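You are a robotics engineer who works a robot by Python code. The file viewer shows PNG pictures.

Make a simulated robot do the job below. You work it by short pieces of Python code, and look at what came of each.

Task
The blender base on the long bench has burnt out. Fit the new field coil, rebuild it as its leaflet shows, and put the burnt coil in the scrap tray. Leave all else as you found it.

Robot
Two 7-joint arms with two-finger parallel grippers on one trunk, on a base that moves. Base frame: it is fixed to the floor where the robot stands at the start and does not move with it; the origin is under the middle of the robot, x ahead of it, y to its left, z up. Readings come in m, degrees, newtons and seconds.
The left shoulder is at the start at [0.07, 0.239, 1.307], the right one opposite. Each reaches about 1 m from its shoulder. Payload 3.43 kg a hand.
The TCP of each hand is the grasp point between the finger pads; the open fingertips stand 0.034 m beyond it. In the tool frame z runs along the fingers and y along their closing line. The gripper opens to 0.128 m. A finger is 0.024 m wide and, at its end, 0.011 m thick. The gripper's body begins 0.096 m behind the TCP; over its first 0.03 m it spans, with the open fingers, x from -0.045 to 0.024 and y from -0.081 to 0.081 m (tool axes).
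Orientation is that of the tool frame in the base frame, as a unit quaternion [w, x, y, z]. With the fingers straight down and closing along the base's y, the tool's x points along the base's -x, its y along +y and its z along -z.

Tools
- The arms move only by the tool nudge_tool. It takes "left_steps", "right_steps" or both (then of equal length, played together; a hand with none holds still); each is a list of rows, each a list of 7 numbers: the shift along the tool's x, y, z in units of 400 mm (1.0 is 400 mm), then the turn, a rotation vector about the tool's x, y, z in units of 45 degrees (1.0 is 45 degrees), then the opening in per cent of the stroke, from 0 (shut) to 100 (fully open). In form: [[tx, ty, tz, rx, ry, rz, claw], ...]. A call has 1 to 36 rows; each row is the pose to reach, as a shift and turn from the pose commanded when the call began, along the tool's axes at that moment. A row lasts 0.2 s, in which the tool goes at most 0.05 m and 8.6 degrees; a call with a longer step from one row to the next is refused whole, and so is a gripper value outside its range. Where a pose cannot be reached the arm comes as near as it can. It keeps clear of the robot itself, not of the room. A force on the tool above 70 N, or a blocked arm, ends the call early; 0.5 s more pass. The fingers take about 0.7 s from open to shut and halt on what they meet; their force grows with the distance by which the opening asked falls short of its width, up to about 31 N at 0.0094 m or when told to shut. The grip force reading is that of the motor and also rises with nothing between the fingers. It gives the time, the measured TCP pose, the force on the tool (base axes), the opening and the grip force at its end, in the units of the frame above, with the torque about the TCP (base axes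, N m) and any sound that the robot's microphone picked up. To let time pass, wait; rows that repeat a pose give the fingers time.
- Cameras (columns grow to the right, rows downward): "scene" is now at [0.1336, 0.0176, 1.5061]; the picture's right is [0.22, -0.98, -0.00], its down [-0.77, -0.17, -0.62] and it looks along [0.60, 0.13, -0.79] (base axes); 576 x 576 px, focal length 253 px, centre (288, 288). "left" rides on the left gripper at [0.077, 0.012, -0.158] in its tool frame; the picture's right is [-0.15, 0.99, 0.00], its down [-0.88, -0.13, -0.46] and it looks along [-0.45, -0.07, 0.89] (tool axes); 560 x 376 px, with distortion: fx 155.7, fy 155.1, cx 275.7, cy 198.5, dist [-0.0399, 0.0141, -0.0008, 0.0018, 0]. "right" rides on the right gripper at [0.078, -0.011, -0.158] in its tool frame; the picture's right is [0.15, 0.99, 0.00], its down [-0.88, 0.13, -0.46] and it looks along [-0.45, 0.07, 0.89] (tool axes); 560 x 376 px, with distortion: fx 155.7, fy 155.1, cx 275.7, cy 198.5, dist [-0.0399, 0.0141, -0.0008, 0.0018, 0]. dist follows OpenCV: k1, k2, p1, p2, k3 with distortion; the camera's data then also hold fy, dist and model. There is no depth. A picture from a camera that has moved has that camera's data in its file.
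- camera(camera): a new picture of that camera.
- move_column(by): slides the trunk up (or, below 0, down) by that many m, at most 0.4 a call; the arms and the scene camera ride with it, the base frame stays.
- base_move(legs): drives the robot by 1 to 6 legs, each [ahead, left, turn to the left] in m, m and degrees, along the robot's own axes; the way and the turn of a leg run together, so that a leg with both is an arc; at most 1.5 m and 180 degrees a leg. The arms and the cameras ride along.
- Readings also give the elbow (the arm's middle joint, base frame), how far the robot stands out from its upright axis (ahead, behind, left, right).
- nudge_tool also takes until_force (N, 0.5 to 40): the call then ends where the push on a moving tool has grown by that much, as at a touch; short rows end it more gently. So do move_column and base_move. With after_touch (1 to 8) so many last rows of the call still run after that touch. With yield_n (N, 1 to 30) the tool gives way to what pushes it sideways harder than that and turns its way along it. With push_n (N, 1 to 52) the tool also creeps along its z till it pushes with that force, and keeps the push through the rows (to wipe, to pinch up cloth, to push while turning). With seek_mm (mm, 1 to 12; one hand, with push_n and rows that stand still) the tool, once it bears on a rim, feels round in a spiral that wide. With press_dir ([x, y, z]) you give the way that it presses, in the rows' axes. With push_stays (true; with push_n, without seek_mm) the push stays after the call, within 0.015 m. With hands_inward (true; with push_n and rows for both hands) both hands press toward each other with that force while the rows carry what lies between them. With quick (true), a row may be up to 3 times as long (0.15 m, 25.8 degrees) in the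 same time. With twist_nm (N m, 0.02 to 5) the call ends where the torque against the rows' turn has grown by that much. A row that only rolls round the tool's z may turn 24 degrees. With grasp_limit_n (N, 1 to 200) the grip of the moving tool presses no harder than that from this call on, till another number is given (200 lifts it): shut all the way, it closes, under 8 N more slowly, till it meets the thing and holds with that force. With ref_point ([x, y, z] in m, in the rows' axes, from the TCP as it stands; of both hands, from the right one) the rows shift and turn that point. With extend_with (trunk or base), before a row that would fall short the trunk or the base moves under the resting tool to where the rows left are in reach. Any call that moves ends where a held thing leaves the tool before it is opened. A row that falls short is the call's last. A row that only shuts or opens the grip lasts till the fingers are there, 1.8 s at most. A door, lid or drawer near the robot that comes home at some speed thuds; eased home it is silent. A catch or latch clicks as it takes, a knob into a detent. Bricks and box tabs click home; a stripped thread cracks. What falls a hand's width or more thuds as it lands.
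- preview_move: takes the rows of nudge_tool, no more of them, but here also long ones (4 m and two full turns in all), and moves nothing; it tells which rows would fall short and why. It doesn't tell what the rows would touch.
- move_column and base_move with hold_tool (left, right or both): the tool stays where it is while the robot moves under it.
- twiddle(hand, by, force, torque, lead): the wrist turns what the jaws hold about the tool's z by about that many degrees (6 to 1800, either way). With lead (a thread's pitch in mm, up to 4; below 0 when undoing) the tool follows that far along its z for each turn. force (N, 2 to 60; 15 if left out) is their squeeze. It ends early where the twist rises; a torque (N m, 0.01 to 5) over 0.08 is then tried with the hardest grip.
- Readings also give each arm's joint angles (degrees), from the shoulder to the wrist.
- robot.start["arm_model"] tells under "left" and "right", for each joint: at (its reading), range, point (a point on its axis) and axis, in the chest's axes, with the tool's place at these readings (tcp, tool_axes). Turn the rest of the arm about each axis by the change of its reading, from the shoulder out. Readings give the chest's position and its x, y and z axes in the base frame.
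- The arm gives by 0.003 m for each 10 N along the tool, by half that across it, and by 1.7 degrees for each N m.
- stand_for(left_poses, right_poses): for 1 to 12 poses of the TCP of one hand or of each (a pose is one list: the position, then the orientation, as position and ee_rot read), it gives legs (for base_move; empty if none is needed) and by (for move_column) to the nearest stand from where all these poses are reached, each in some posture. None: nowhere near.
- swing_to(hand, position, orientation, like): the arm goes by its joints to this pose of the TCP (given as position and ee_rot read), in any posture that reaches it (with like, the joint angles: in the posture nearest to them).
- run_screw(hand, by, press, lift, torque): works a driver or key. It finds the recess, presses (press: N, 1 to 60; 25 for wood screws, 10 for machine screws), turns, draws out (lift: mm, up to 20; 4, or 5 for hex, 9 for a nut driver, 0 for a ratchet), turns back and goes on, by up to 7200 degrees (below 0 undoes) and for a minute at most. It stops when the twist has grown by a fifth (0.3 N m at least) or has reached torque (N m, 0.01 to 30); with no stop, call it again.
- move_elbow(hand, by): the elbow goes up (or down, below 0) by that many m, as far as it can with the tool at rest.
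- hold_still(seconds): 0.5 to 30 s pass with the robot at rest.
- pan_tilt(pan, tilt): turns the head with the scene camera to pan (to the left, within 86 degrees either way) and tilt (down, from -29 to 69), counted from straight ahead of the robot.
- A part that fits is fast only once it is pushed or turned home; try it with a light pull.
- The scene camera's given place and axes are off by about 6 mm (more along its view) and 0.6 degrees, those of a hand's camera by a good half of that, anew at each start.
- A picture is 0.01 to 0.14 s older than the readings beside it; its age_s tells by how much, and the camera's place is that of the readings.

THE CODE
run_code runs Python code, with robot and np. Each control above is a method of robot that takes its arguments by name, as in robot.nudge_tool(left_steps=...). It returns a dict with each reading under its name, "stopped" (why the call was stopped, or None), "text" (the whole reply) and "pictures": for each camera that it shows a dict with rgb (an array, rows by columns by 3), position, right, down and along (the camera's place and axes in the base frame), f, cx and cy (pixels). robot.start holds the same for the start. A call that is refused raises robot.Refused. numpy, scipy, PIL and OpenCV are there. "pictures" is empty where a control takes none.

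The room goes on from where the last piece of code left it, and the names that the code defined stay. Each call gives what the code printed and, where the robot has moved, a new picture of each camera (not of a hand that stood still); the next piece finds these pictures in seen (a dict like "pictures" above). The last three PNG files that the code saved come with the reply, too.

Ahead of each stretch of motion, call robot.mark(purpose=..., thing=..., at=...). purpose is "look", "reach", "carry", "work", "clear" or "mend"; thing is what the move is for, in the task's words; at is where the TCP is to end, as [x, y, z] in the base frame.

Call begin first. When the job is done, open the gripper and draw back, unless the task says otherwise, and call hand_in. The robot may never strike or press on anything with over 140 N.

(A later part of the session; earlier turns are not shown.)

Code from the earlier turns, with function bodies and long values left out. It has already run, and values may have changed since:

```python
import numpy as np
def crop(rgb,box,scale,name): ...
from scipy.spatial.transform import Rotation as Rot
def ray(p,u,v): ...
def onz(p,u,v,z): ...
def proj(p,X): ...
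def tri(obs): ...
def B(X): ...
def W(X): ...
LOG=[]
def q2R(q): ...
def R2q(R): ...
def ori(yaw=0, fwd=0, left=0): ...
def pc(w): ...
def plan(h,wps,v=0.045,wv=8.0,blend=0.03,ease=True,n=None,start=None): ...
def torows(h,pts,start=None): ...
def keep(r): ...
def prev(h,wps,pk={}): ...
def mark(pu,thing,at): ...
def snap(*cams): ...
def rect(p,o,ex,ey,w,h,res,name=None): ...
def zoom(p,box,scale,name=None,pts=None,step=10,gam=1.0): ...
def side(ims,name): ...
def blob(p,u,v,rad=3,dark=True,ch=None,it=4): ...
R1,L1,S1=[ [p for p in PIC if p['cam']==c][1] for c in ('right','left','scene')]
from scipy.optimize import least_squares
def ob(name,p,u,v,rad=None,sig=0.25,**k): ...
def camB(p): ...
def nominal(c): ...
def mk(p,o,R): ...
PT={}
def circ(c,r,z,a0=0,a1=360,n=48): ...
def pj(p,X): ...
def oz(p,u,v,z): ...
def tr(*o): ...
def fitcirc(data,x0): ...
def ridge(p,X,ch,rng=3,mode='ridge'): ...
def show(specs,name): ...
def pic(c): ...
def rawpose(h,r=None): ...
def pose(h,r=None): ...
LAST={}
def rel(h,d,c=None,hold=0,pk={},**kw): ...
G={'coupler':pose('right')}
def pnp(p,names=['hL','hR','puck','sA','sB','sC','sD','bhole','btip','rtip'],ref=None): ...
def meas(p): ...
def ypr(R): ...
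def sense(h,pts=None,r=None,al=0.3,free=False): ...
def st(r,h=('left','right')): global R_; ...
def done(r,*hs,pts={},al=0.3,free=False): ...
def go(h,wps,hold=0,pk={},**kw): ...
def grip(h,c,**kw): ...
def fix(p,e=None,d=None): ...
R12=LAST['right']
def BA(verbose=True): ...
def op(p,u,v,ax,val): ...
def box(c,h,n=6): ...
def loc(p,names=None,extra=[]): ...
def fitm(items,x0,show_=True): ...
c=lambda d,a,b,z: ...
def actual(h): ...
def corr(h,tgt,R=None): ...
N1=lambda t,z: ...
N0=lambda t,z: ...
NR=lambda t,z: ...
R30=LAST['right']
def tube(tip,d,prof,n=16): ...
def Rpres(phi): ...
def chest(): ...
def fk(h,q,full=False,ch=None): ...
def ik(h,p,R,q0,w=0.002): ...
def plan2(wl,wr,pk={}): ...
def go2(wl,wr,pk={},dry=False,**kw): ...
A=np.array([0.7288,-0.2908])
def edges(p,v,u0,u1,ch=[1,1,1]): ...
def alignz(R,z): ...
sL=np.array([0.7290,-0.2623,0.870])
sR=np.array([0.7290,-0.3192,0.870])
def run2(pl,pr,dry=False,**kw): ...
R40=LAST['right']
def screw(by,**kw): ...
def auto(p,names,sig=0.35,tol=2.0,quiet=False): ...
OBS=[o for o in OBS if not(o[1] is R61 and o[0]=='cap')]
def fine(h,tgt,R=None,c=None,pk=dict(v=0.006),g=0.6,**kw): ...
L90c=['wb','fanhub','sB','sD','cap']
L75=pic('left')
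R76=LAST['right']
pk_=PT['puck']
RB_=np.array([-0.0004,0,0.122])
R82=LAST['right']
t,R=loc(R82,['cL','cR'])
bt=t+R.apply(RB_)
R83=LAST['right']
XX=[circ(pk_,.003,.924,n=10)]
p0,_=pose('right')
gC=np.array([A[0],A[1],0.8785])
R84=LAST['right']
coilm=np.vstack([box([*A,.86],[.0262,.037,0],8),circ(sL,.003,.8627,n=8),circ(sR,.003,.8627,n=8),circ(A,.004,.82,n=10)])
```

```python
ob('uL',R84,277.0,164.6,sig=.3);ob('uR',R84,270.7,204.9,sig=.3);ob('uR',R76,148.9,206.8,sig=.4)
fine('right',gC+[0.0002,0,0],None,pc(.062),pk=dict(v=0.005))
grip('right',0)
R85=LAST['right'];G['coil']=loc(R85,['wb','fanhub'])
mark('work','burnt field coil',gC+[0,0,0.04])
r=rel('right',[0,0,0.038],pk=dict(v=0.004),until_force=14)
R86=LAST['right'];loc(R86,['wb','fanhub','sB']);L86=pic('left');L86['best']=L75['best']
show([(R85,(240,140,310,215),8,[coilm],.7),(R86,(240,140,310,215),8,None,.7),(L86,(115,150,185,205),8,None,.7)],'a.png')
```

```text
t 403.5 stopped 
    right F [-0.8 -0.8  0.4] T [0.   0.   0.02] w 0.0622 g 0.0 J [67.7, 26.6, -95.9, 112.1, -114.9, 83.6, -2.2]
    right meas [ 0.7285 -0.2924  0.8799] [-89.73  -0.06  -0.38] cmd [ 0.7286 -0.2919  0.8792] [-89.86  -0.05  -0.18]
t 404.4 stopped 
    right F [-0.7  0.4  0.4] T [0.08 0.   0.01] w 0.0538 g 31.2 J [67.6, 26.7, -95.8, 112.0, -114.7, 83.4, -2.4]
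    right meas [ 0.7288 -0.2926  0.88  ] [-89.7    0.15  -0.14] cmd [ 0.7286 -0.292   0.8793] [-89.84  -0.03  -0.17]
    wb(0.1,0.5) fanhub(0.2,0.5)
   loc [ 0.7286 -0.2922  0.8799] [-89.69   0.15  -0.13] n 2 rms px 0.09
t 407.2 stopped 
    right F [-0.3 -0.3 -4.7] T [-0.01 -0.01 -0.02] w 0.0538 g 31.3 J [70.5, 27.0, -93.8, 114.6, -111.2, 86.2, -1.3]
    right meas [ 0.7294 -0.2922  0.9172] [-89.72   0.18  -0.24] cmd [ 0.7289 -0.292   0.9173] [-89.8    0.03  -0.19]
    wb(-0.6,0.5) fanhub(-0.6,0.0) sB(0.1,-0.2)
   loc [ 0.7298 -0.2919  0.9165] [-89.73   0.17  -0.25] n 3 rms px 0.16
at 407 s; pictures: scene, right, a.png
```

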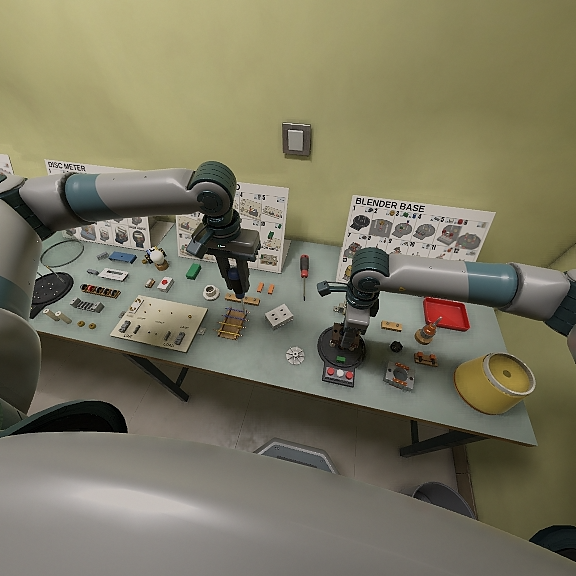

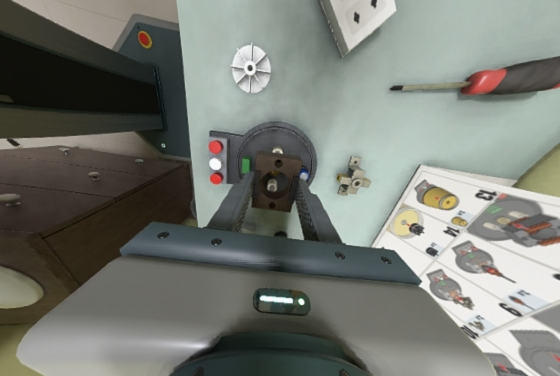

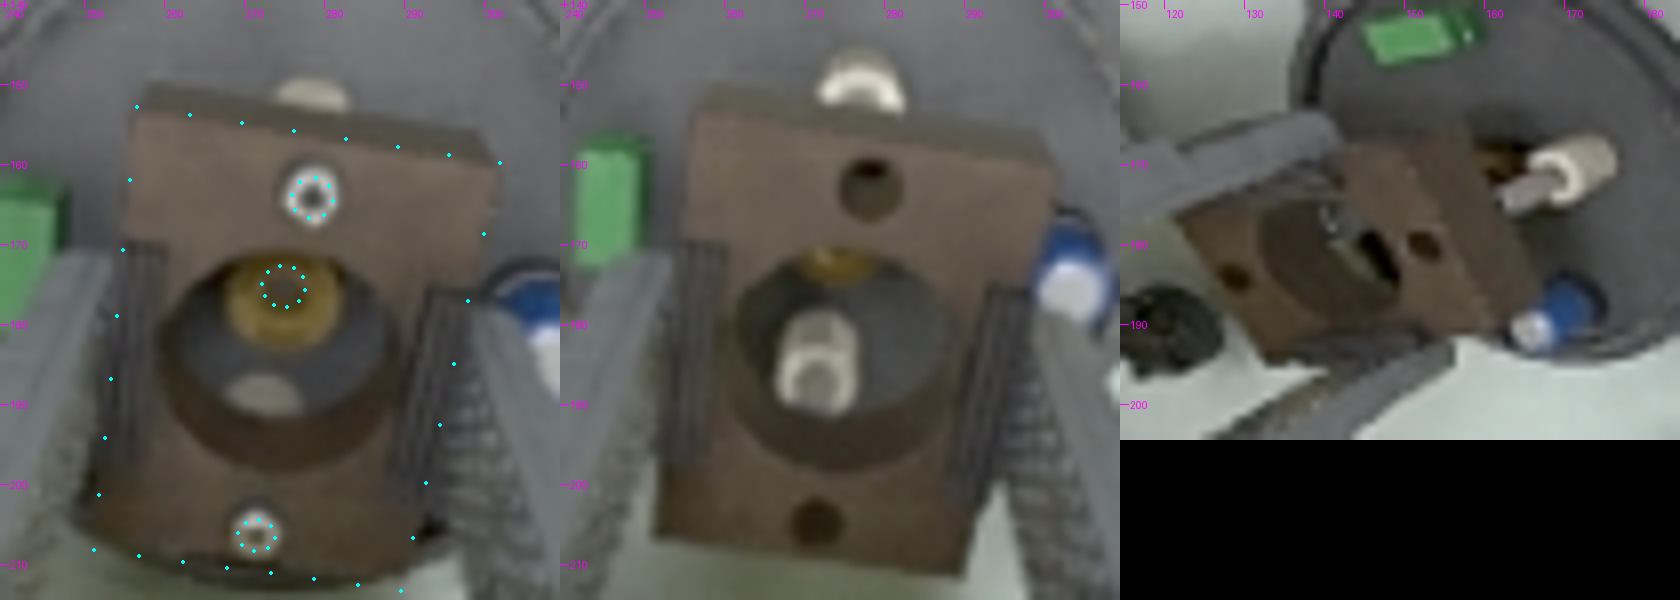

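```python
zoom(R40,(270,5,415,140),7,'a.png')
for uv in [(298.5,14),(403.5,34),(372,128.5),(283,113)]: print(oz(R40,*uv,.822))
print(tr((R40,284.5,112.5),(R1,226,117),(R12,205,39)),tr((R40,370.5,127),(R1,157.5,109.5),(R12,287,53.5)))
```

```text
[ 0.9662 -0.5505  0.822 ]
[ 0.9673 -0.6725  0.822 ]
[ 0.8684 -0.6796  0.822 ]
[ 0.8682 -0.5503  0.822 ]
(array([ 0.8669, -0.5492,  0.8191]), [0.0038, 0.0014, 0.0025]) (array([ 0.8686, -0.6718,  0.823 ]), [0.004, 0.0028, 0.0043])
at 407 s; pictures: a.png
```

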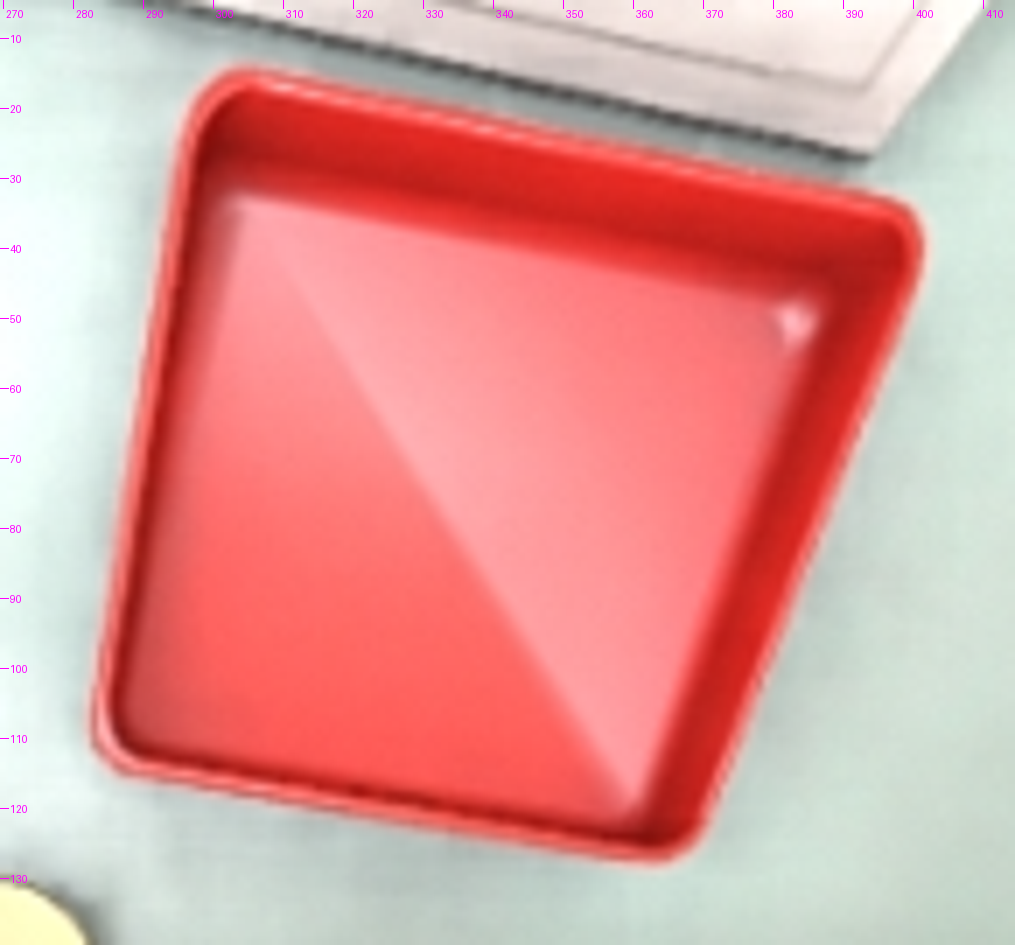

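```python
TR=np.array([0.9175,-0.613])
mark('carry','burnt field coil to the scrap tray',[*TR,0.852])
p0,R0=pose('right')
go('right',[(p0+[0.01,-0.02,0.06],None),([0.86,-0.47,1.0],ori(-90)),([*TR,0.99],ori(-90)),([*TR,0.866],ori(-90))],pk=dict(v=0.035,blend=0.025))
R87=LAST['right'];L87=pic('left');S87=pic('scene')
rel('right',[0,0,-0.022],pk=dict(v=0.0018,ease=False),until_force=5)
R88=LAST['right']
show([(R88,(225,125,325,225),9,None,.8),(L87,(125,150,185,205),12,[circ(sL,.0038,.8627,n=8),circ(sR,.0038,.8627,n=8)],.7)],'a.png')
```

```text
t 411.9 stopped 
    right F [-0.2 -0.9 -5.2] T [-0.02  0.01  0.  ] w 0.0538 g 31.0 J [68.7, 45.7, -88.5, 74.4, -101.2, 72.6, -59.6]
    right meas [ 0.9153 -0.6118  0.8657] [-90.12  -0.01  -0.08] cmd [ 0.9175 -0.613   0.866 ] [-90.   0.  -0.]
t 414.3 stopped stopped in row 10 (right hand): the force on the tool changed by as much as was asked; the
    right F [-0.5  1.3 -4. ] T [-0.01 -0.01 -0.03] w 0.0538 g 31.1 J [67.9, 45.1, -88.6, 73.0, -101.3, 71.7, -60.3]
    right meas [ 0.9156 -0.6129  0.8555] [-90.1    0.02  -0.08] cmd [ 0.9169 -0.613   0.8555] [-90.03   0.01  -0.02]
at 414 s; pictures: scene, right, a.png
```

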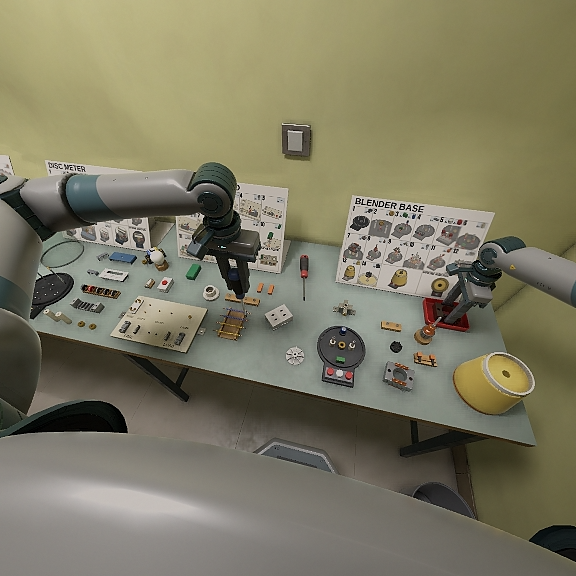

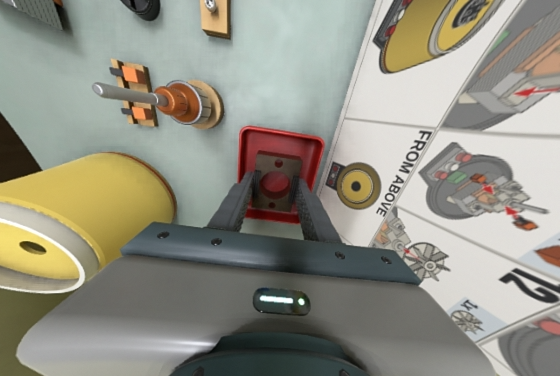

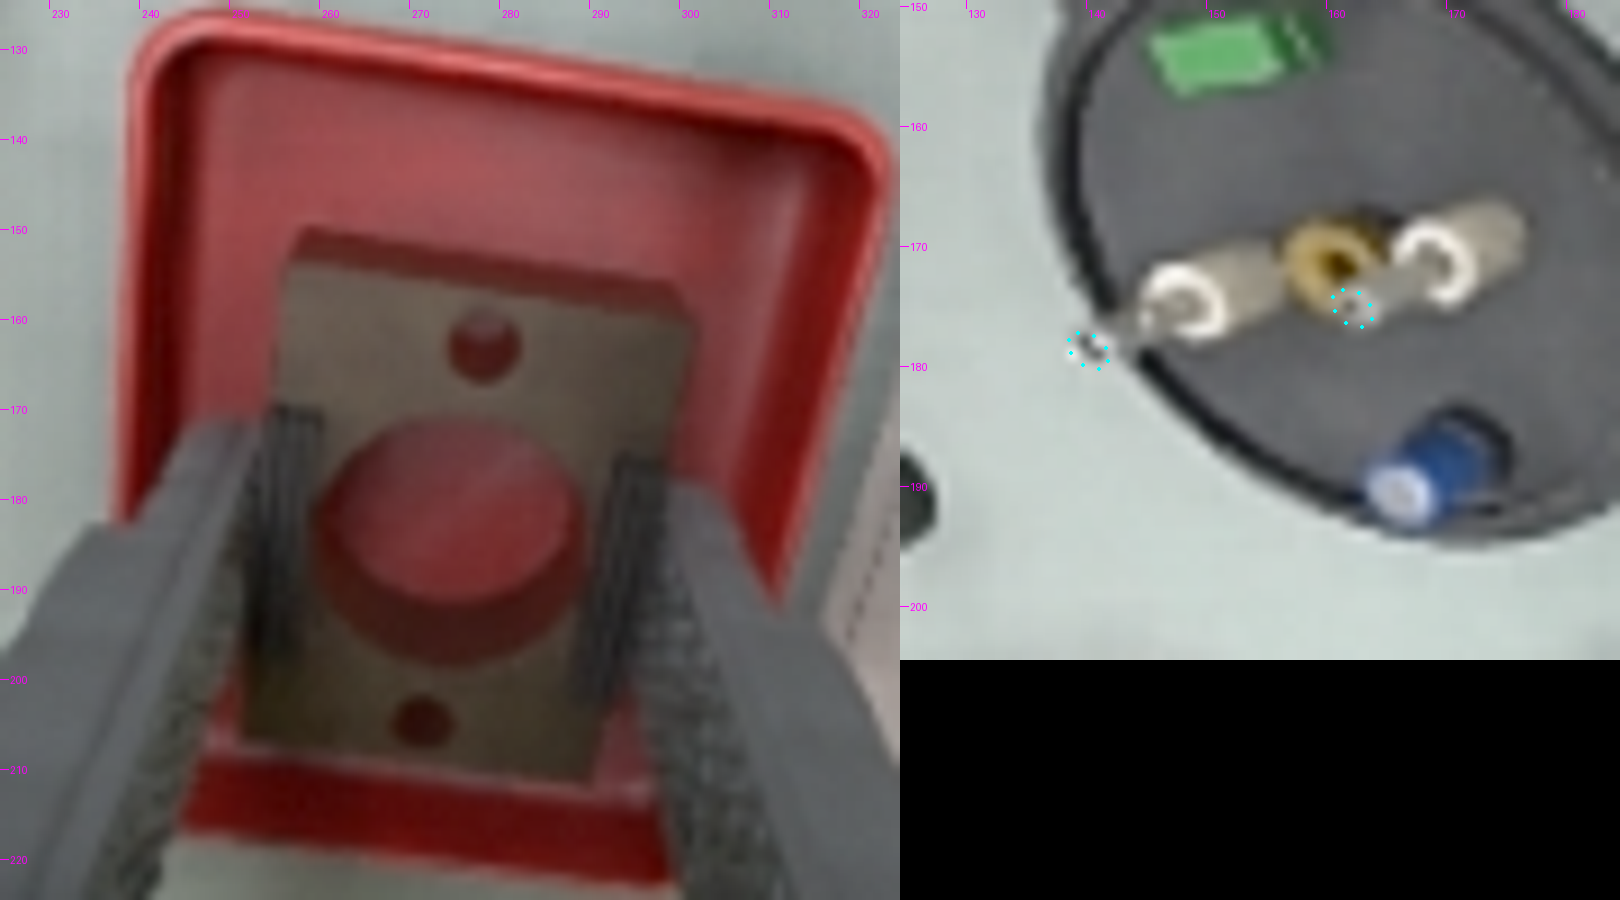

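```python
mark('clear','burnt field coil',[*TR,0.92])
grip('right',pc(.062));R89=LAST['right']
it=[]
cc=lambda d,a,b,z:[d['n']+a*np.cos(d['y'])-b*np.sin(d['y']),d['t']+a*np.sin(d['y'])+b*np.cos(d['y']),z]
for o in OBS:
    if o[0] in('cL','cR') and o[1]['cam']=='right' and 'best' in o[1] and o[1]['clock']>70: it.append((o[1],o[2:4],(lambda s:(lambda d:cc(d,0,s*d['h'],d['z'])))(1 if o[0]=='cL' else -1)))
it+=[(R30,(328.3,77.5),lambda d:cc(d,-d['a'],-d['b'],d['z'])),(R30,(393,109),lambda d:cc(d,-d['a'],d['b'],d['z'])),(R30,(363.3,155.5),lambda d:cc(d,d['a'],d['b'],d['z'])),(R30,(304.7,133.7),lambda d:cc(d,d['a'],-d['b'],d['z']))]
NC=fitm(it,dict(n=.673,t=-.4526,y=-.19,h=.0287,z=.83,a=.027,b=.037));print(np.degrees(NC['y']))
yawN=-90+np.degrees(NC['y']);gN=np.array([NC['n'],NC['t'],NC['z']+0.0195])
p0,_=pose('right')
mark('reach','new field coil',gN)
go('right',[(p0+[0,0,0.09],None,pc(.062)),([0.85,-0.56,0.985],ori(-93),pc(.068)),([0.70,-0.47,0.97],ori(yawN),pc(.068)),([*gN[:2],0.92],ori(yawN),pc(.068)),(gN+[0,0,0.014],ori(yawN),pc(.068))],pk=dict(v=0.035,blend=0.02))
R90=LAST['right'];loc(R90,['cL','cR','wb'])
ncm=np.array([cc(NC,a*NC['a'],b*NC['b'],NC['z']) for a in np.linspace(-1,1,7) for b in np.linspace(-1,1,7) if max(abs(a),abs(b))==1])
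show([(R89,(240,140,310,220),8,None,.8),(R90,(235,135,315,220),10,[ncm],.8)],'a.png')
```

```text
t 415.1 stopped 
    right F [ 0.1 -0.2  0.1] T [-0.01 -0.   -0.02] w 0.0617 g 0.1 J [67.8, 45.1, -88.5, 72.7, -101.2, 71.7, -60.6]
    right meas [ 0.9165 -0.6137  0.8549] [-90.13   0.05  -0.08] cmd [ 0.9169 -0.6131  0.8554] [-90.04   0.01  -0.03]
{'n': (0.6733, 0.2), 't': (-0.4525, 0.1), 'y': (-0.1946, 3.5), 'h': (0.0285, 0.1), 'z': (0.8306, 0.2), 'a': (0.0258, 0.3), 'b': (0.0367, 0.4)} rms 0.26 max 1.2
-11.148716709743693
t 418.8 stopped 
    right F [0.8 0.1 0.6] T [0.03 0.02 0.  ] w 0.0679 g 0.1 J [60.7, 49.9, -94.1, 125.0, -121.1, 79.9, 0.0]
    right meas [ 0.6718 -0.4507  0.8648] [-101.22    0.2    -0.  ] cmd [ 0.6728 -0.4519  0.8643] [-101.17    0.06   -0.  ]
    cLX cRX
Traceback (most recent call last):
  File "code102", line 14, in <module>
    R90=LAST['right'];loc(R90,['cL','cR','wb'])
                      ~~~^^^^^^^^^^^^^^^^^^^^^^
  File "code29", line 7, in loc
    X=W(np.array([PT[o[0]] for o in obs]));UV=np.array([o[2:4] for o in obs]);SG=np.array([[o[4]] for o in obs])*0.7
  File "code4", line 8, in W
    def W(X): return np.asarray(X)@RB.T
                     ~~~~~~~~~~~~~^~~~~
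ValueError: matmul: Input operand 1 has a mismatch in its core dimension 0, with gufunc signature (n?,k),(k,m?)->(n?,m?) (size 3 is different from 0)
at 419 s; pictures: scene, right
```

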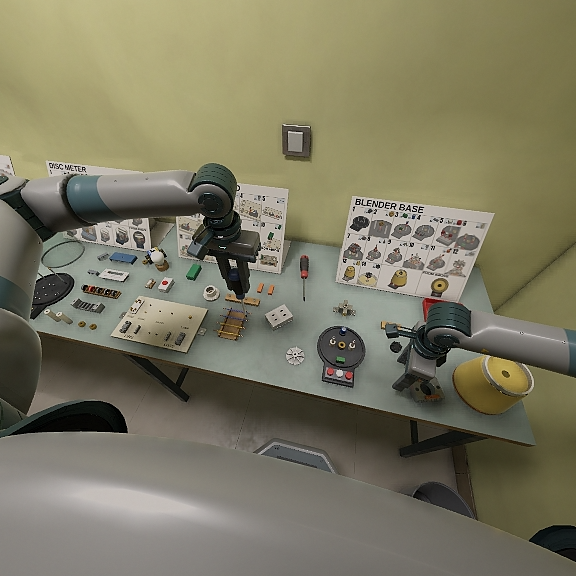

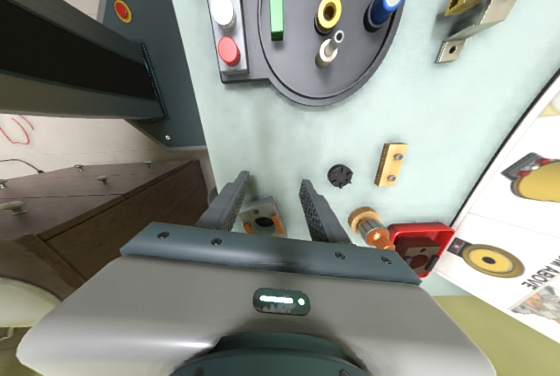

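```python
R90=LAST['right'];S90=pic('scene');L90p=pic('left')
print(LOG[-1]['text'][-300:])
ncm=np.array([cc(NC,a*NC['a'],b*NC['b'],NC['z']) for a in np.linspace(-1,1,7) for b in np.linspace(-1,1,7) if max(abs(a),abs(b))==1])
show([(S87,(365,315,475,420),6,[ncm],.8),(S90,(365,315,475,420),6,[ncm],.8)],'a.png')
show([(R90,(205,145,325,245),9,[ncm],.7)],'b.png')
show([(L87,(20,120,150,210),5,[ncm],.7),(L90p,(20,120,150,210),5,[ncm],.7)],'c.png')
```

```text
0, -190.0]
trunk travel left (down, up): [-0.808, 0.132]
robot x, y, heading: [0.3303, -0.0144, 39.8]
stands out: [0.533, 0.299, 0.614, 0.618]
chest position: [0.3339, -0.0115, 1.3284]
chest axes: [[0.7697, 0.6384, -0.0037], [-0.6384, 0.7697, 0.0], [0.0029, 0.0024, 1.0]]
head pan, tilt: [12.4, 51.7]
at 419 s; pictures: a.png, b.png, c.png
```

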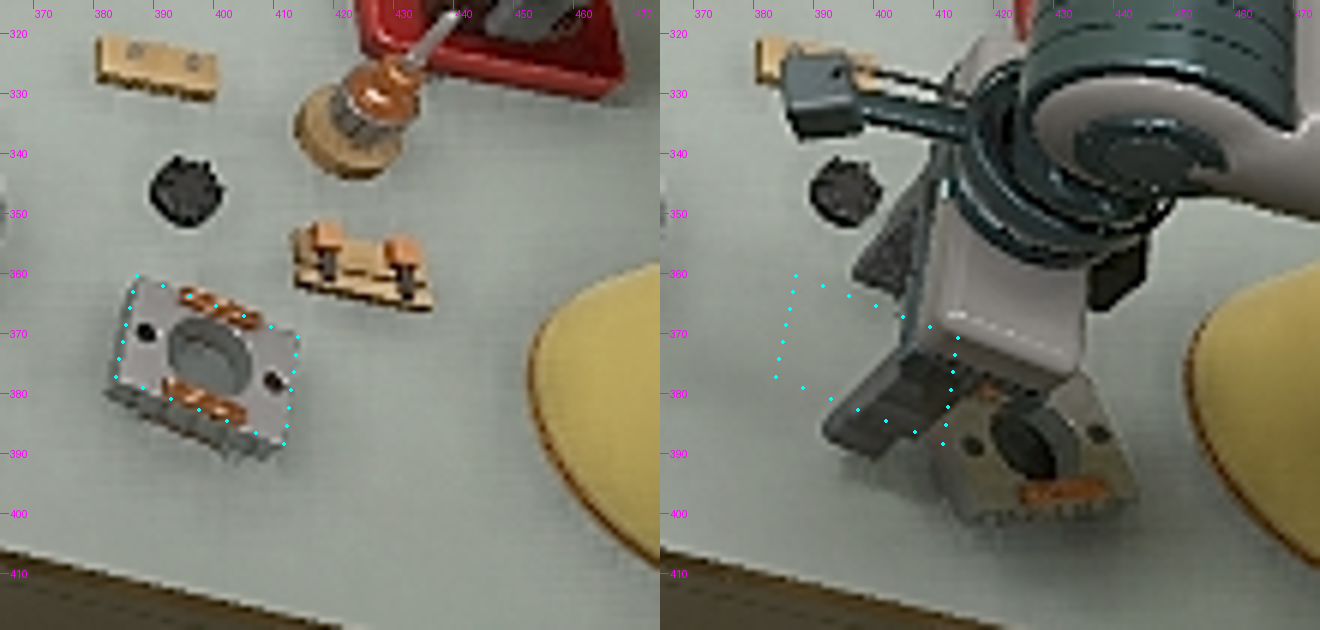

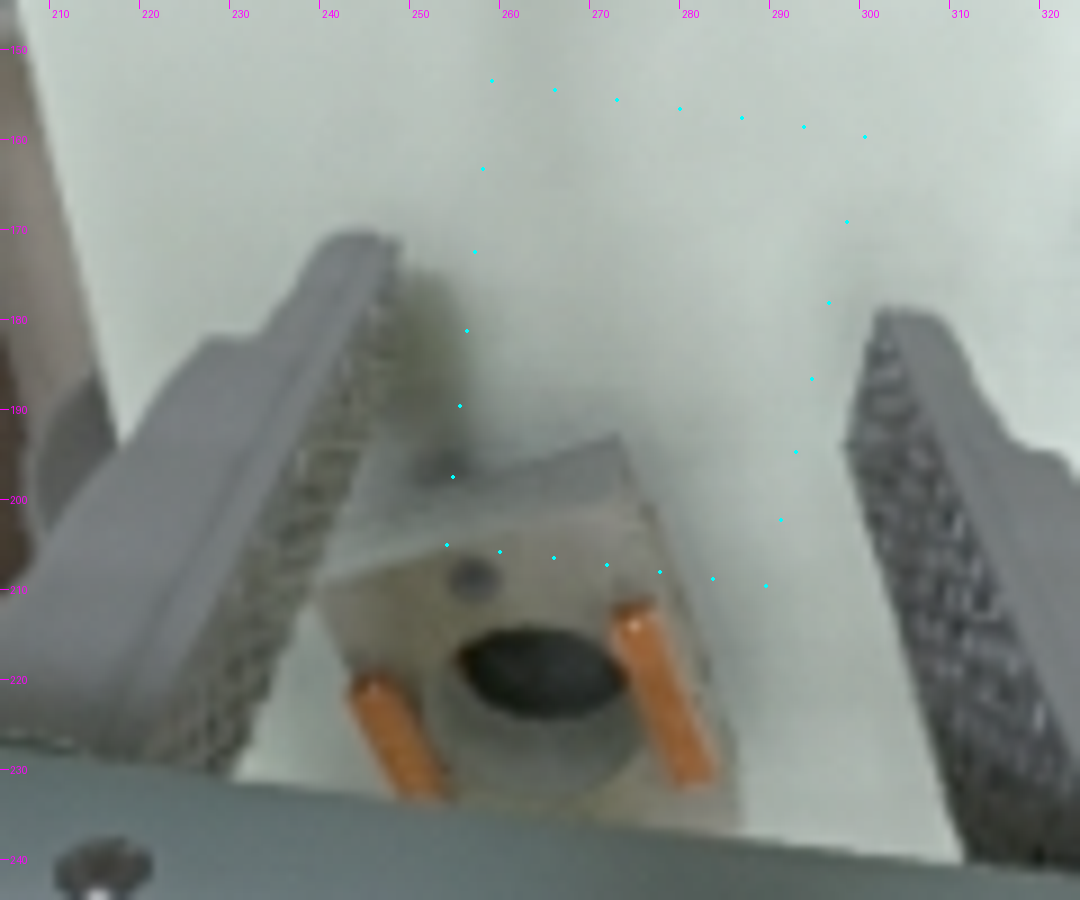

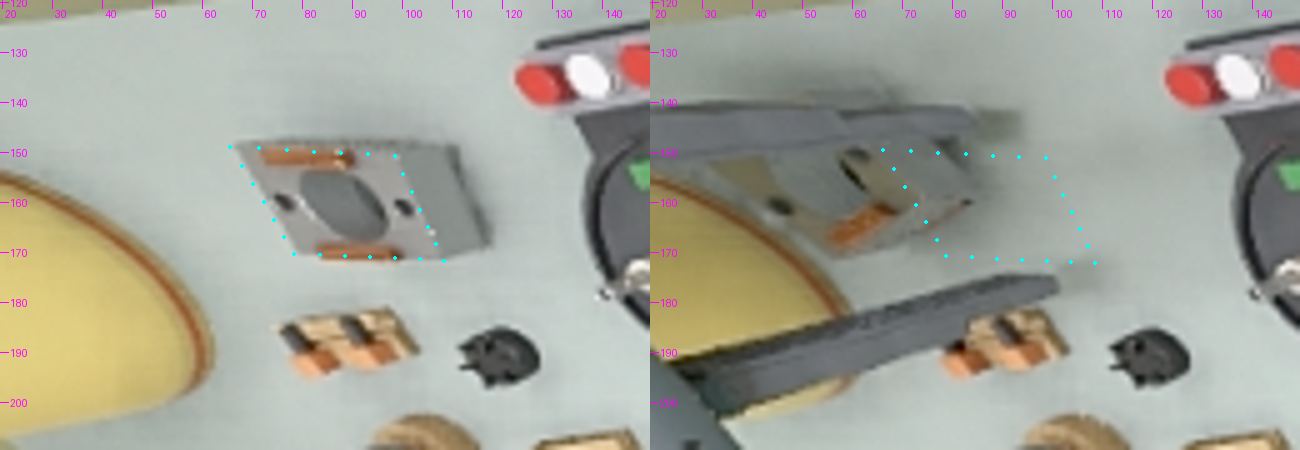

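```python
for n in('cL','cR'): PT[n+'_old']=PT.pop(n)
OBS=[((o[0]+'_old',)+o[1:]) if o[0] in('cL','cR') else o for o in OBS]
def loc(p,names=None,extra=[]):
    if names: auto(p,[n for n in names if n in PT])
    obs=[o for o in OBS if o[1] is p and o[0] in PT];p.pop('best',None)
    t,R=meas(p)
    if not obs: p['best']=(t,R);print('   no landmarks');return p['best']
    X=W(np.array([PT[o[0]] for o in obs]));UV=np.array([o[2:4] for o in obs]);SG=np.array([[o[4]] for o in obs])*0.7
    def f(d):
        p['best']=(t+d[:3],Rot.from_rotvec(d[3:])*R)
        return np.r_[((proj(fix(p),X)-UV)/SG).ravel(),d[:3]/.0007,d[3:]/.0012]
    s=least_squares(f,np.zeros(6),x_scale=.001,loss='soft_l1',f_scale=2);f(s.x)
    print('   loc',p['best'][0],ypr(p['best'][1]),'n',len(obs),'rms px',np.sqrt(((s.fun[:2*len(obs)].reshape(-1,2)*SG)**2).mean()).round(2));return p['best']
PT['uL']=np.array([0.7289,-0.2621,.8627]);PT['uR']=np.array([0.7289,-0.3193,.8627])
print(pj(R90,PT['uR']),pj(R90,PT['wb']));ob('uR',R90,339,36,sig=.6);loc(R90)
loc(L90p,['wb','cap','sA','sB','sD','fanhub'])
h,a,b=NC['h'],NC['a'],NC['b']
it=[(S90,blob(S90,416.5,388.7,2.8),lambda d:cc(d,0,h,d['z'])),(S90,blob(S90,437.3,386.5,2.8),lambda d:cc(d,0,-h,d['z'])),(R90,blob(R90,257.2,208.8,4.5),lambda d:cc(d,0,h,d['z'])),
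(R90,(240,209.7),lambda d:cc(d,-a,b,d['z'])),(R90,(276.3,200.3),lambda d:cc(d,a,b,d['z'])),(L90p,blob(L90p,45.5,160.7,3.5),lambda d:cc(d,0,-h,d['z']))]
N2=fitm(it,dict(n=.65,t=-.51,y=.3,z=.83));print(np.degrees(N2['y']))
ncm=np.array([cc(N2,x*a,y*b,N2['z']) for x in np.linspace(-1,1,7) for y in np.linspace(-1,1,7) if max(abs(x),abs(y))==1])
show([(R90,(225,185,300,245),8,[ncm],.7),(S90,(400,365,455,410),10,[ncm],.7)],'a.png')
show([(R90,(200,0,400,110),6,[circ(PT['uR'],.0038,.8627,n=12),circ(A,.004,.82,n=12)],.9)],'b.png')
```

```text
[[339.8195  35.9522]] [[221.9158   7.2588]]
   loc [ 0.6722 -0.4507  0.8649] [-101.23    0.19    0.  ] n 1 rms px 0.09
    wb(0.3,-0.5) capX sA(0.2,-0.3) sB(0.1,-0.2) sD(0.2,-0.3) fanhub(0.3,-0.4)
   loc [0.7306 0.0009 1.0501] [-0.27  0.02 -0.03] n 5 rms px 0.09
{'n': (0.6524, 0.6), 't': (-0.5205, 1.2), 'y': (0.2126, 16.8), 'z': (0.8313, 1.5)} rms 1.28 max 2.4
12.179475017081685
at 419 s; pictures: a.png, b.png
```

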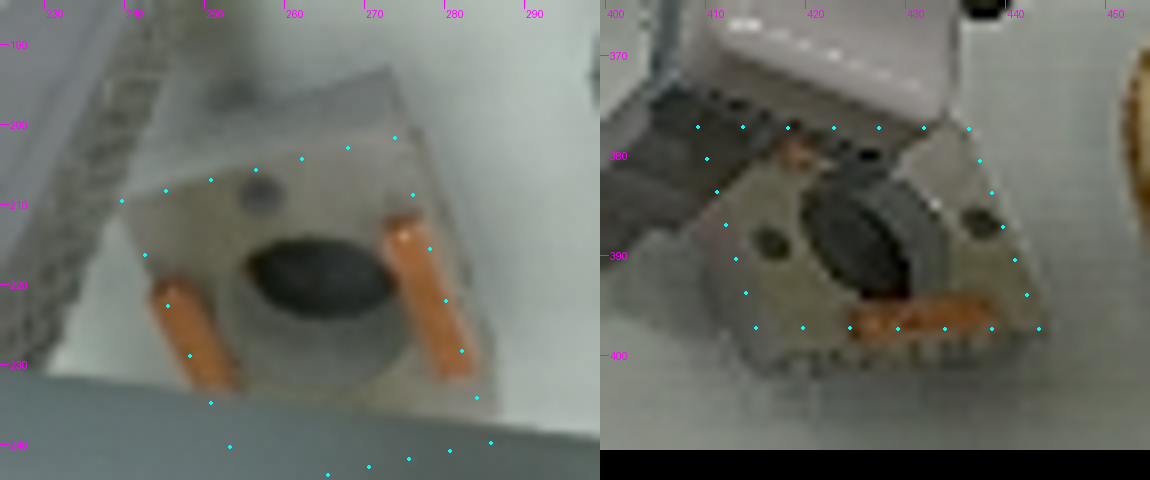

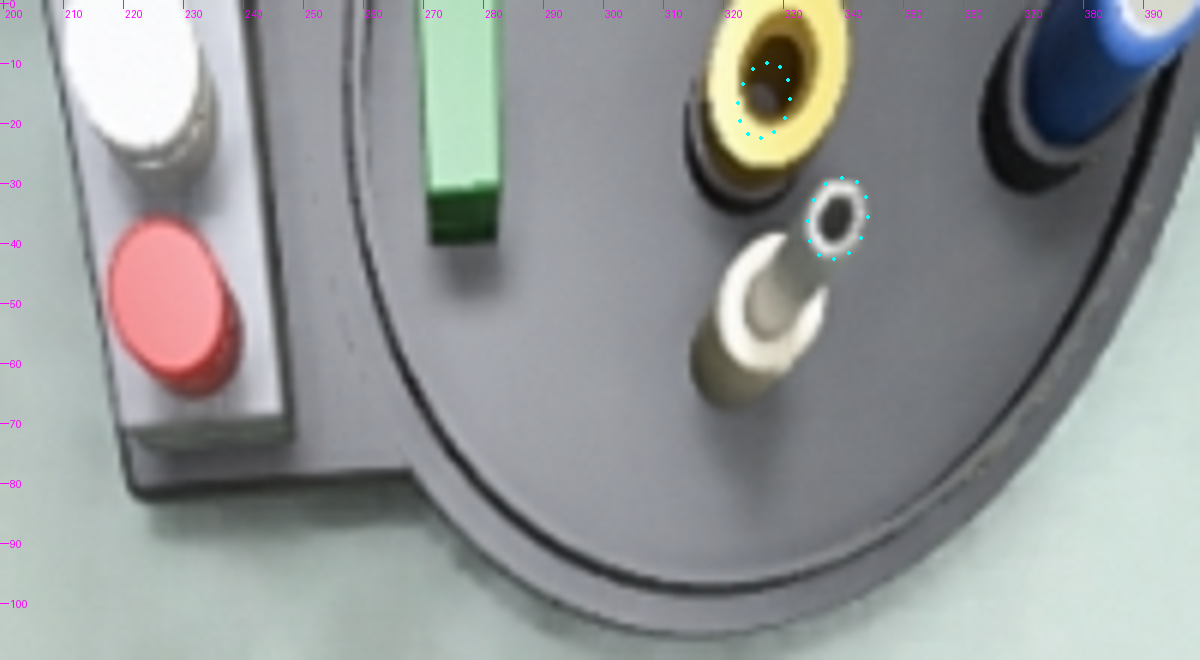

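```python
S90b=pic('scene');R90b=pic('right')
print(np.abs(S90b['rgb'].astype(int)-S90['rgb'])[370:405,405:450].mean(),np.abs(R90b['rgb'].astype(int)-R90['rgb'])[190:230,240:290].mean())
zoom(R90,(230,185,295,240),18,'a.png',gam=.7,step=5)
zoom(S90,(402,368,452,408),24,'b.png',gam=.7,step=5)
zoom(L90p,(25,135,100,178),16,'c.png',gam=.7,step=5);
```

```text
0.813968253968254 9.917333333333334
at 419 s; pictures: a.png, b.png, c.png
```

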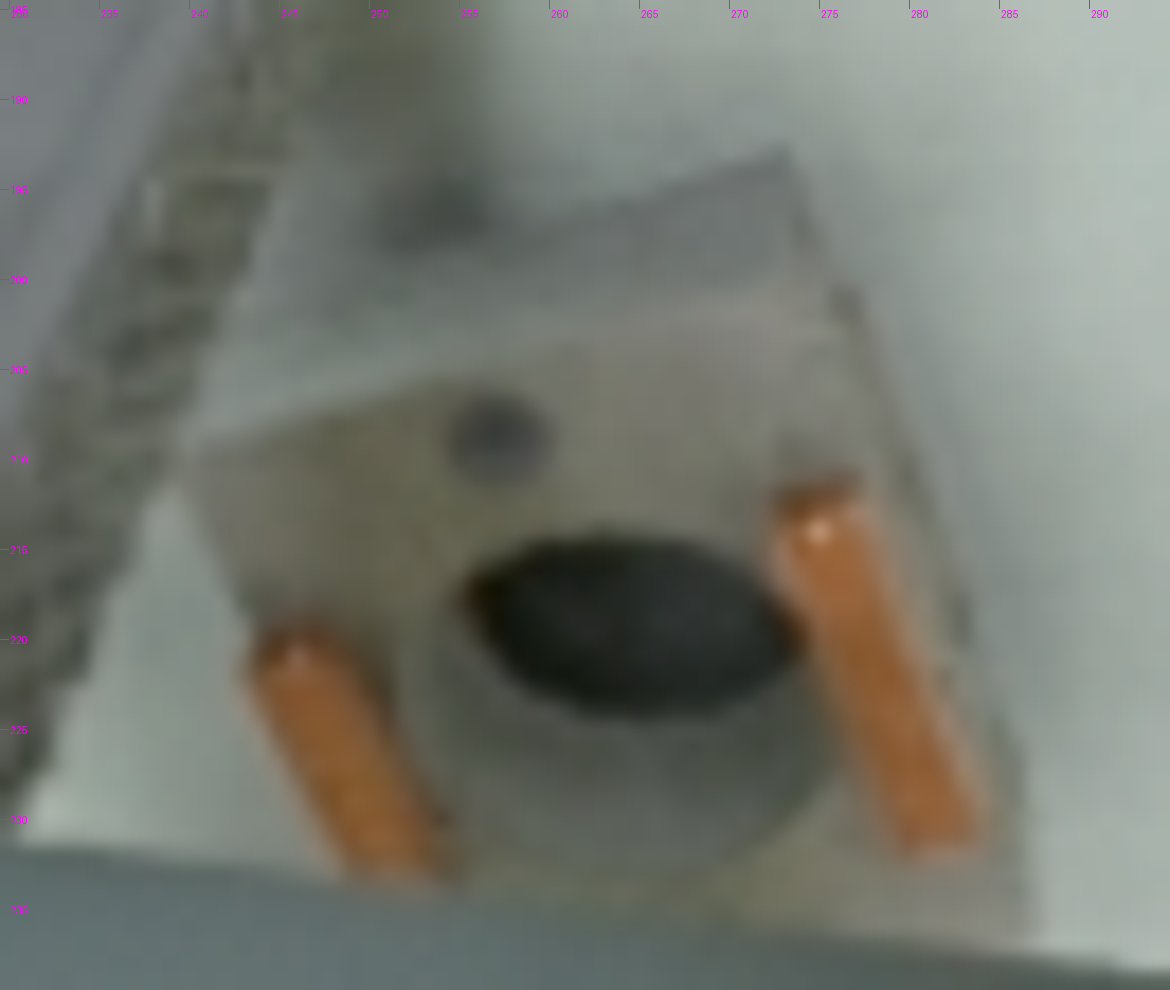

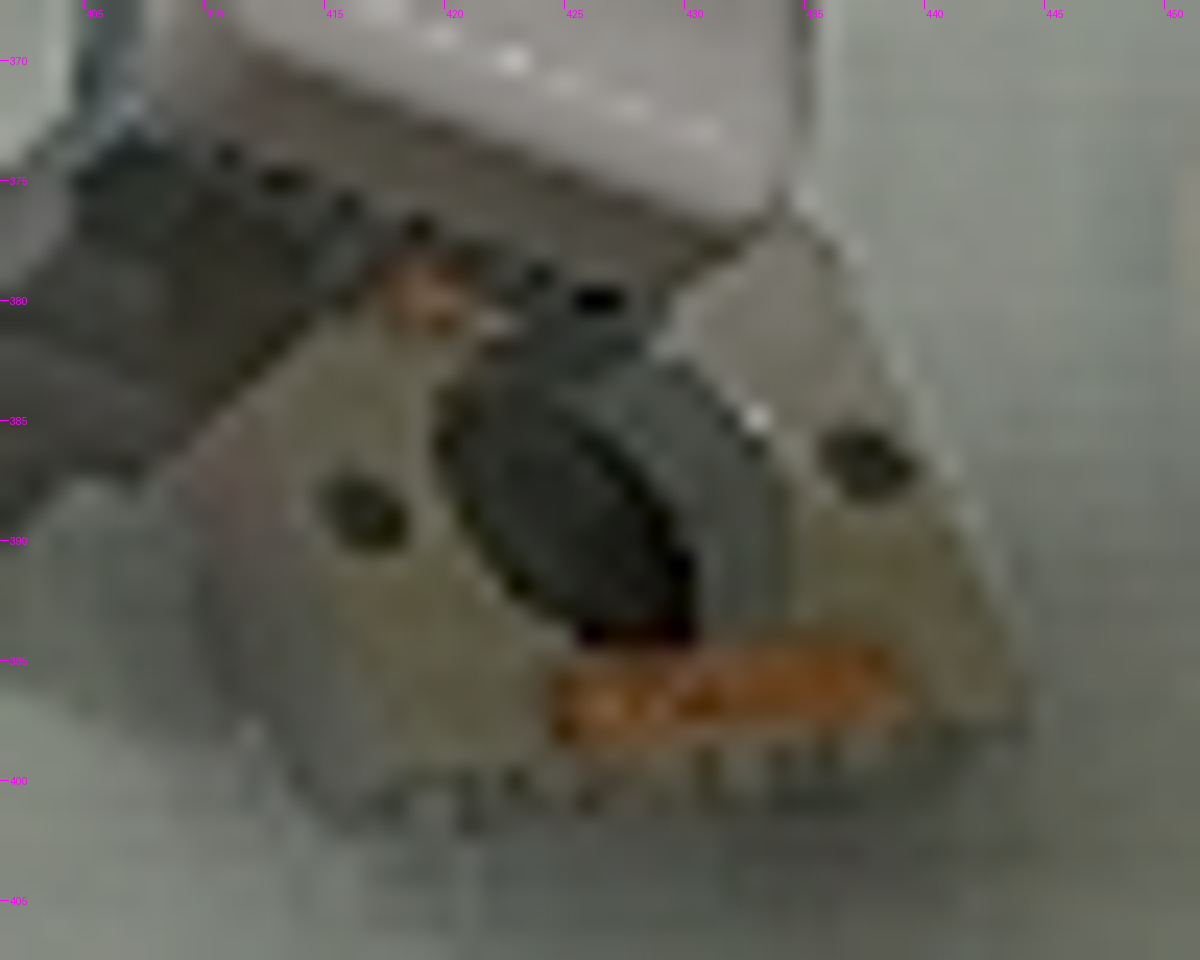

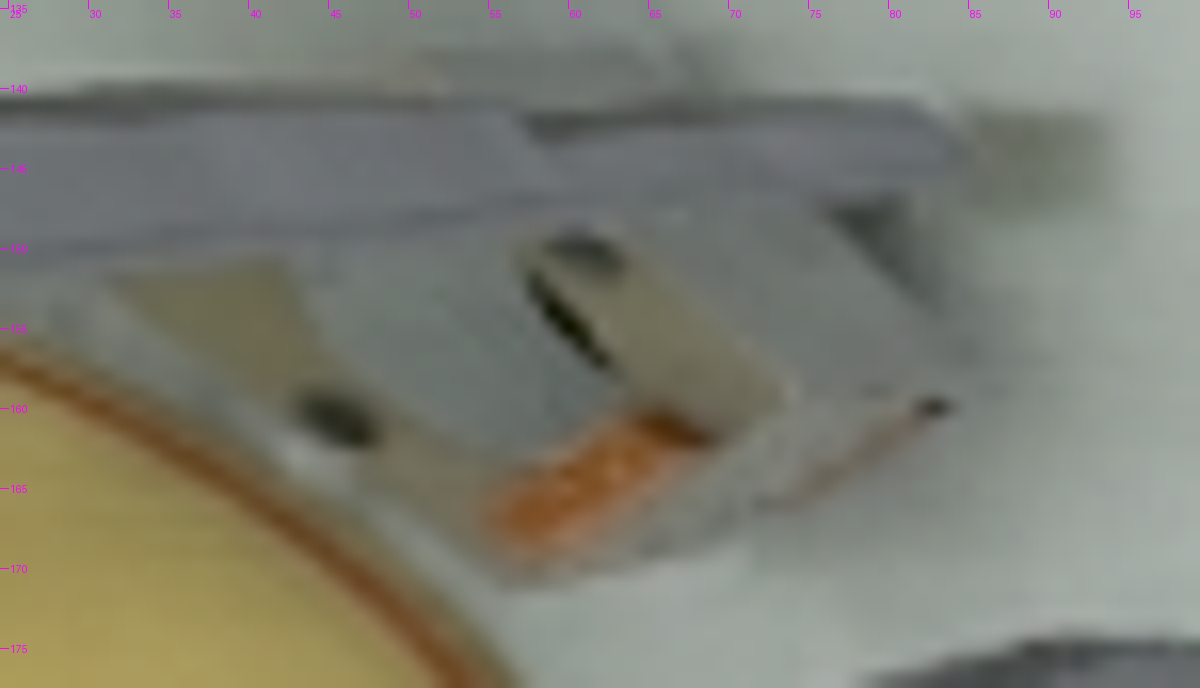

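```python
R90b['best']=R90['best'];L90b_=pic('left');L90b_['best']=L90p['best']
side([zoom(R90,(225,185,295,240),10,gam=.7,step=5),zoom(R90b,(225,185,295,240),10,gam=.7,step=5)],'a.png')
```

```text
at 419 s; pictures: a.png
```

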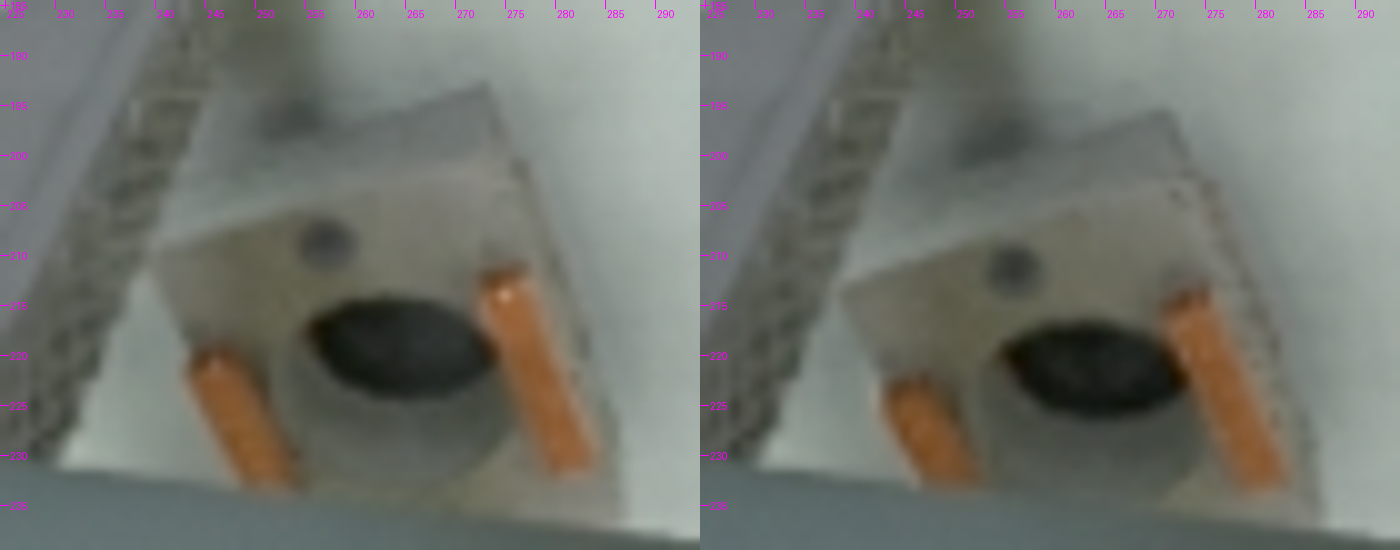

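```python
it=[(S90b,blob(S90b,416.5,388.7,2.8),lambda d:cc(d,0,h,d['z'])),(S90b,blob(S90b,437.3,386.5,2.8),lambda d:cc(d,0,-h,d['z'])),(R90b,blob(R90b,255.9,211.5,4.5),lambda d:cc(d,0,h,d['z'])),
(R90b,(238.5,213),lambda d:cc(d,-a,b,d['z'])),(R90b,(274.8,202),lambda d:cc(d,a,b,d['z'])),(L90b_,blob(L90b_,45.5,160.7,3.5),lambda d:cc(d,0,-h,d['z']))]
N2=fitm(it,dict(n=.65,t=-.51,y=.3,z=.83));print(np.degrees(N2['y']))
ncm=np.array([cc(N2,x*a,y*b,N2['z']) for x in np.linspace(-1,1,7) for y in np.linspace(-1,1,7) if max(abs(x),abs(y))==1])
show([(R90b,(225,185,300,245),8,[ncm],.7),(S90b,(400,365,455,410),10,[ncm],.7)],'a.png')
yawN=-90+np.degrees(N2['y']);gN=np.array([N2['n'],N2['t'],0.8306+0.0195])
wps=[(pose('right')[0]+[0,-0.005,0.022],None),(gN+[0,0,0.045],ori(yawN)),(gN+[0,0,0.018],ori(yawN))]
prev('right',wps,pk=dict(v=0.025,blend=0.012))
```

```text
{'n': (0.6514, 0.5), 't': (-0.5232, 0.9), 'y': (0.2803, 15.9), 'z': (0.8307, 1.2)} rms 1.11 max 3.5
16.062848355921524
8 rows; every row is in reach
at 419 s; pictures: scene, a.png
```

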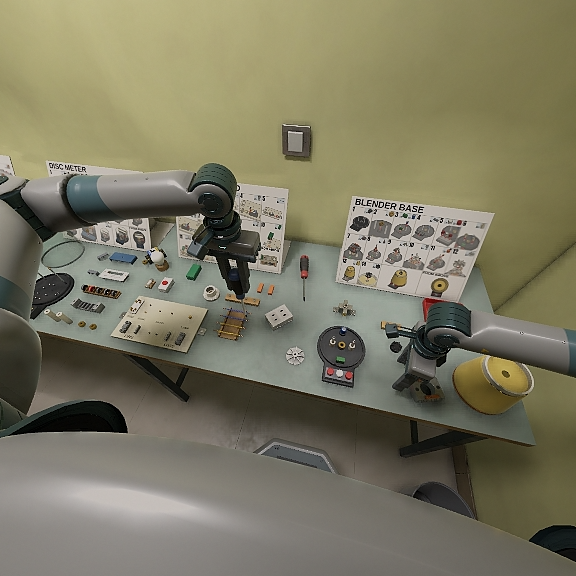

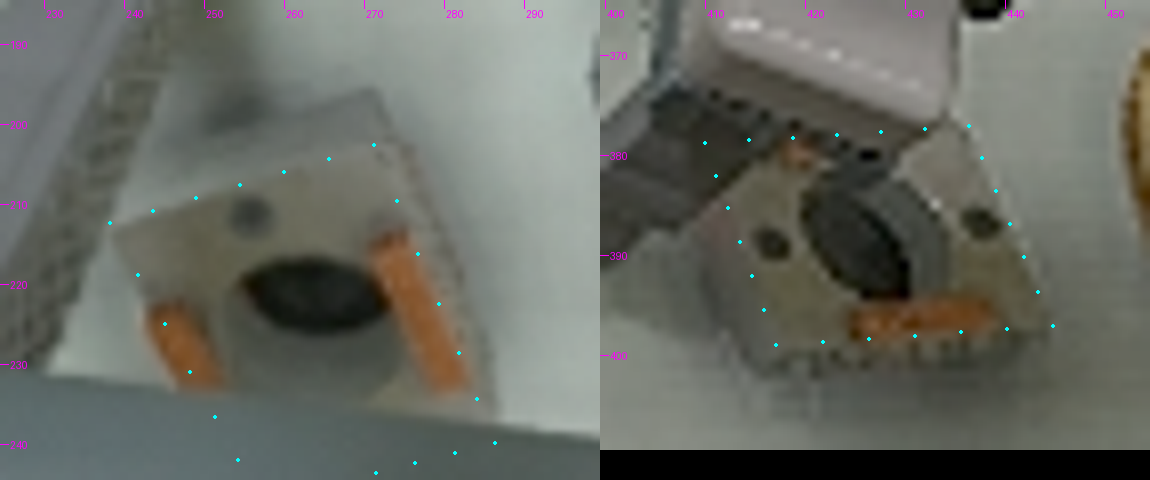

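```python
mark('mend','new field coil',gN)
go('right',wps,pk=dict(v=0.025,blend=0.012))
R91=LAST['right'];loc(R91);S91=pic('scene')
it=[(R91,blob(R91,*pj(R91,cc(N2,0,s*h,.8306))[0],5,it=8),(lambda s:(lambda d:cc(d,0,s*h,.8306)))(s)) for s in (1,-1)]
N3=fitm(it,dict(n=.65,t=-.52,y=.3));N3['z']=.8306;print(np.degrees(N3['y']))
ncm=np.array([cc(N3,x*a,y*b,N3['z']) for x in np.linspace(-1,1,7) for y in np.linspace(-1,1,7) if max(abs(x),abs(y))==1])
show([(R91,(235,135,315,220),10,[ncm],.8)],'a.png')
```

```text
t 420.8 stopped 
    right F [-0.4 -2.   7.4] T [-0.09  0.24  0.02] w 0.0679 g 0.0 J [64.1, 61.4, -99.1, 128.1, -120.4, 73.5, -33.8]
    right meas [ 0.65   -0.5248  0.8713] [-73.92   0.19   0.22] cmd [ 0.6514 -0.5232  0.8681] [-73.94   0.    -0.  ]
   no landmarks
{'n': (0.6538, 0.7), 't': (-0.5215, 1.2), 'y': (0.3636, 17.0)} rms 3.91 max 7.8
20.831169025458333
at 421 s; pictures: scene, right, a.png
```

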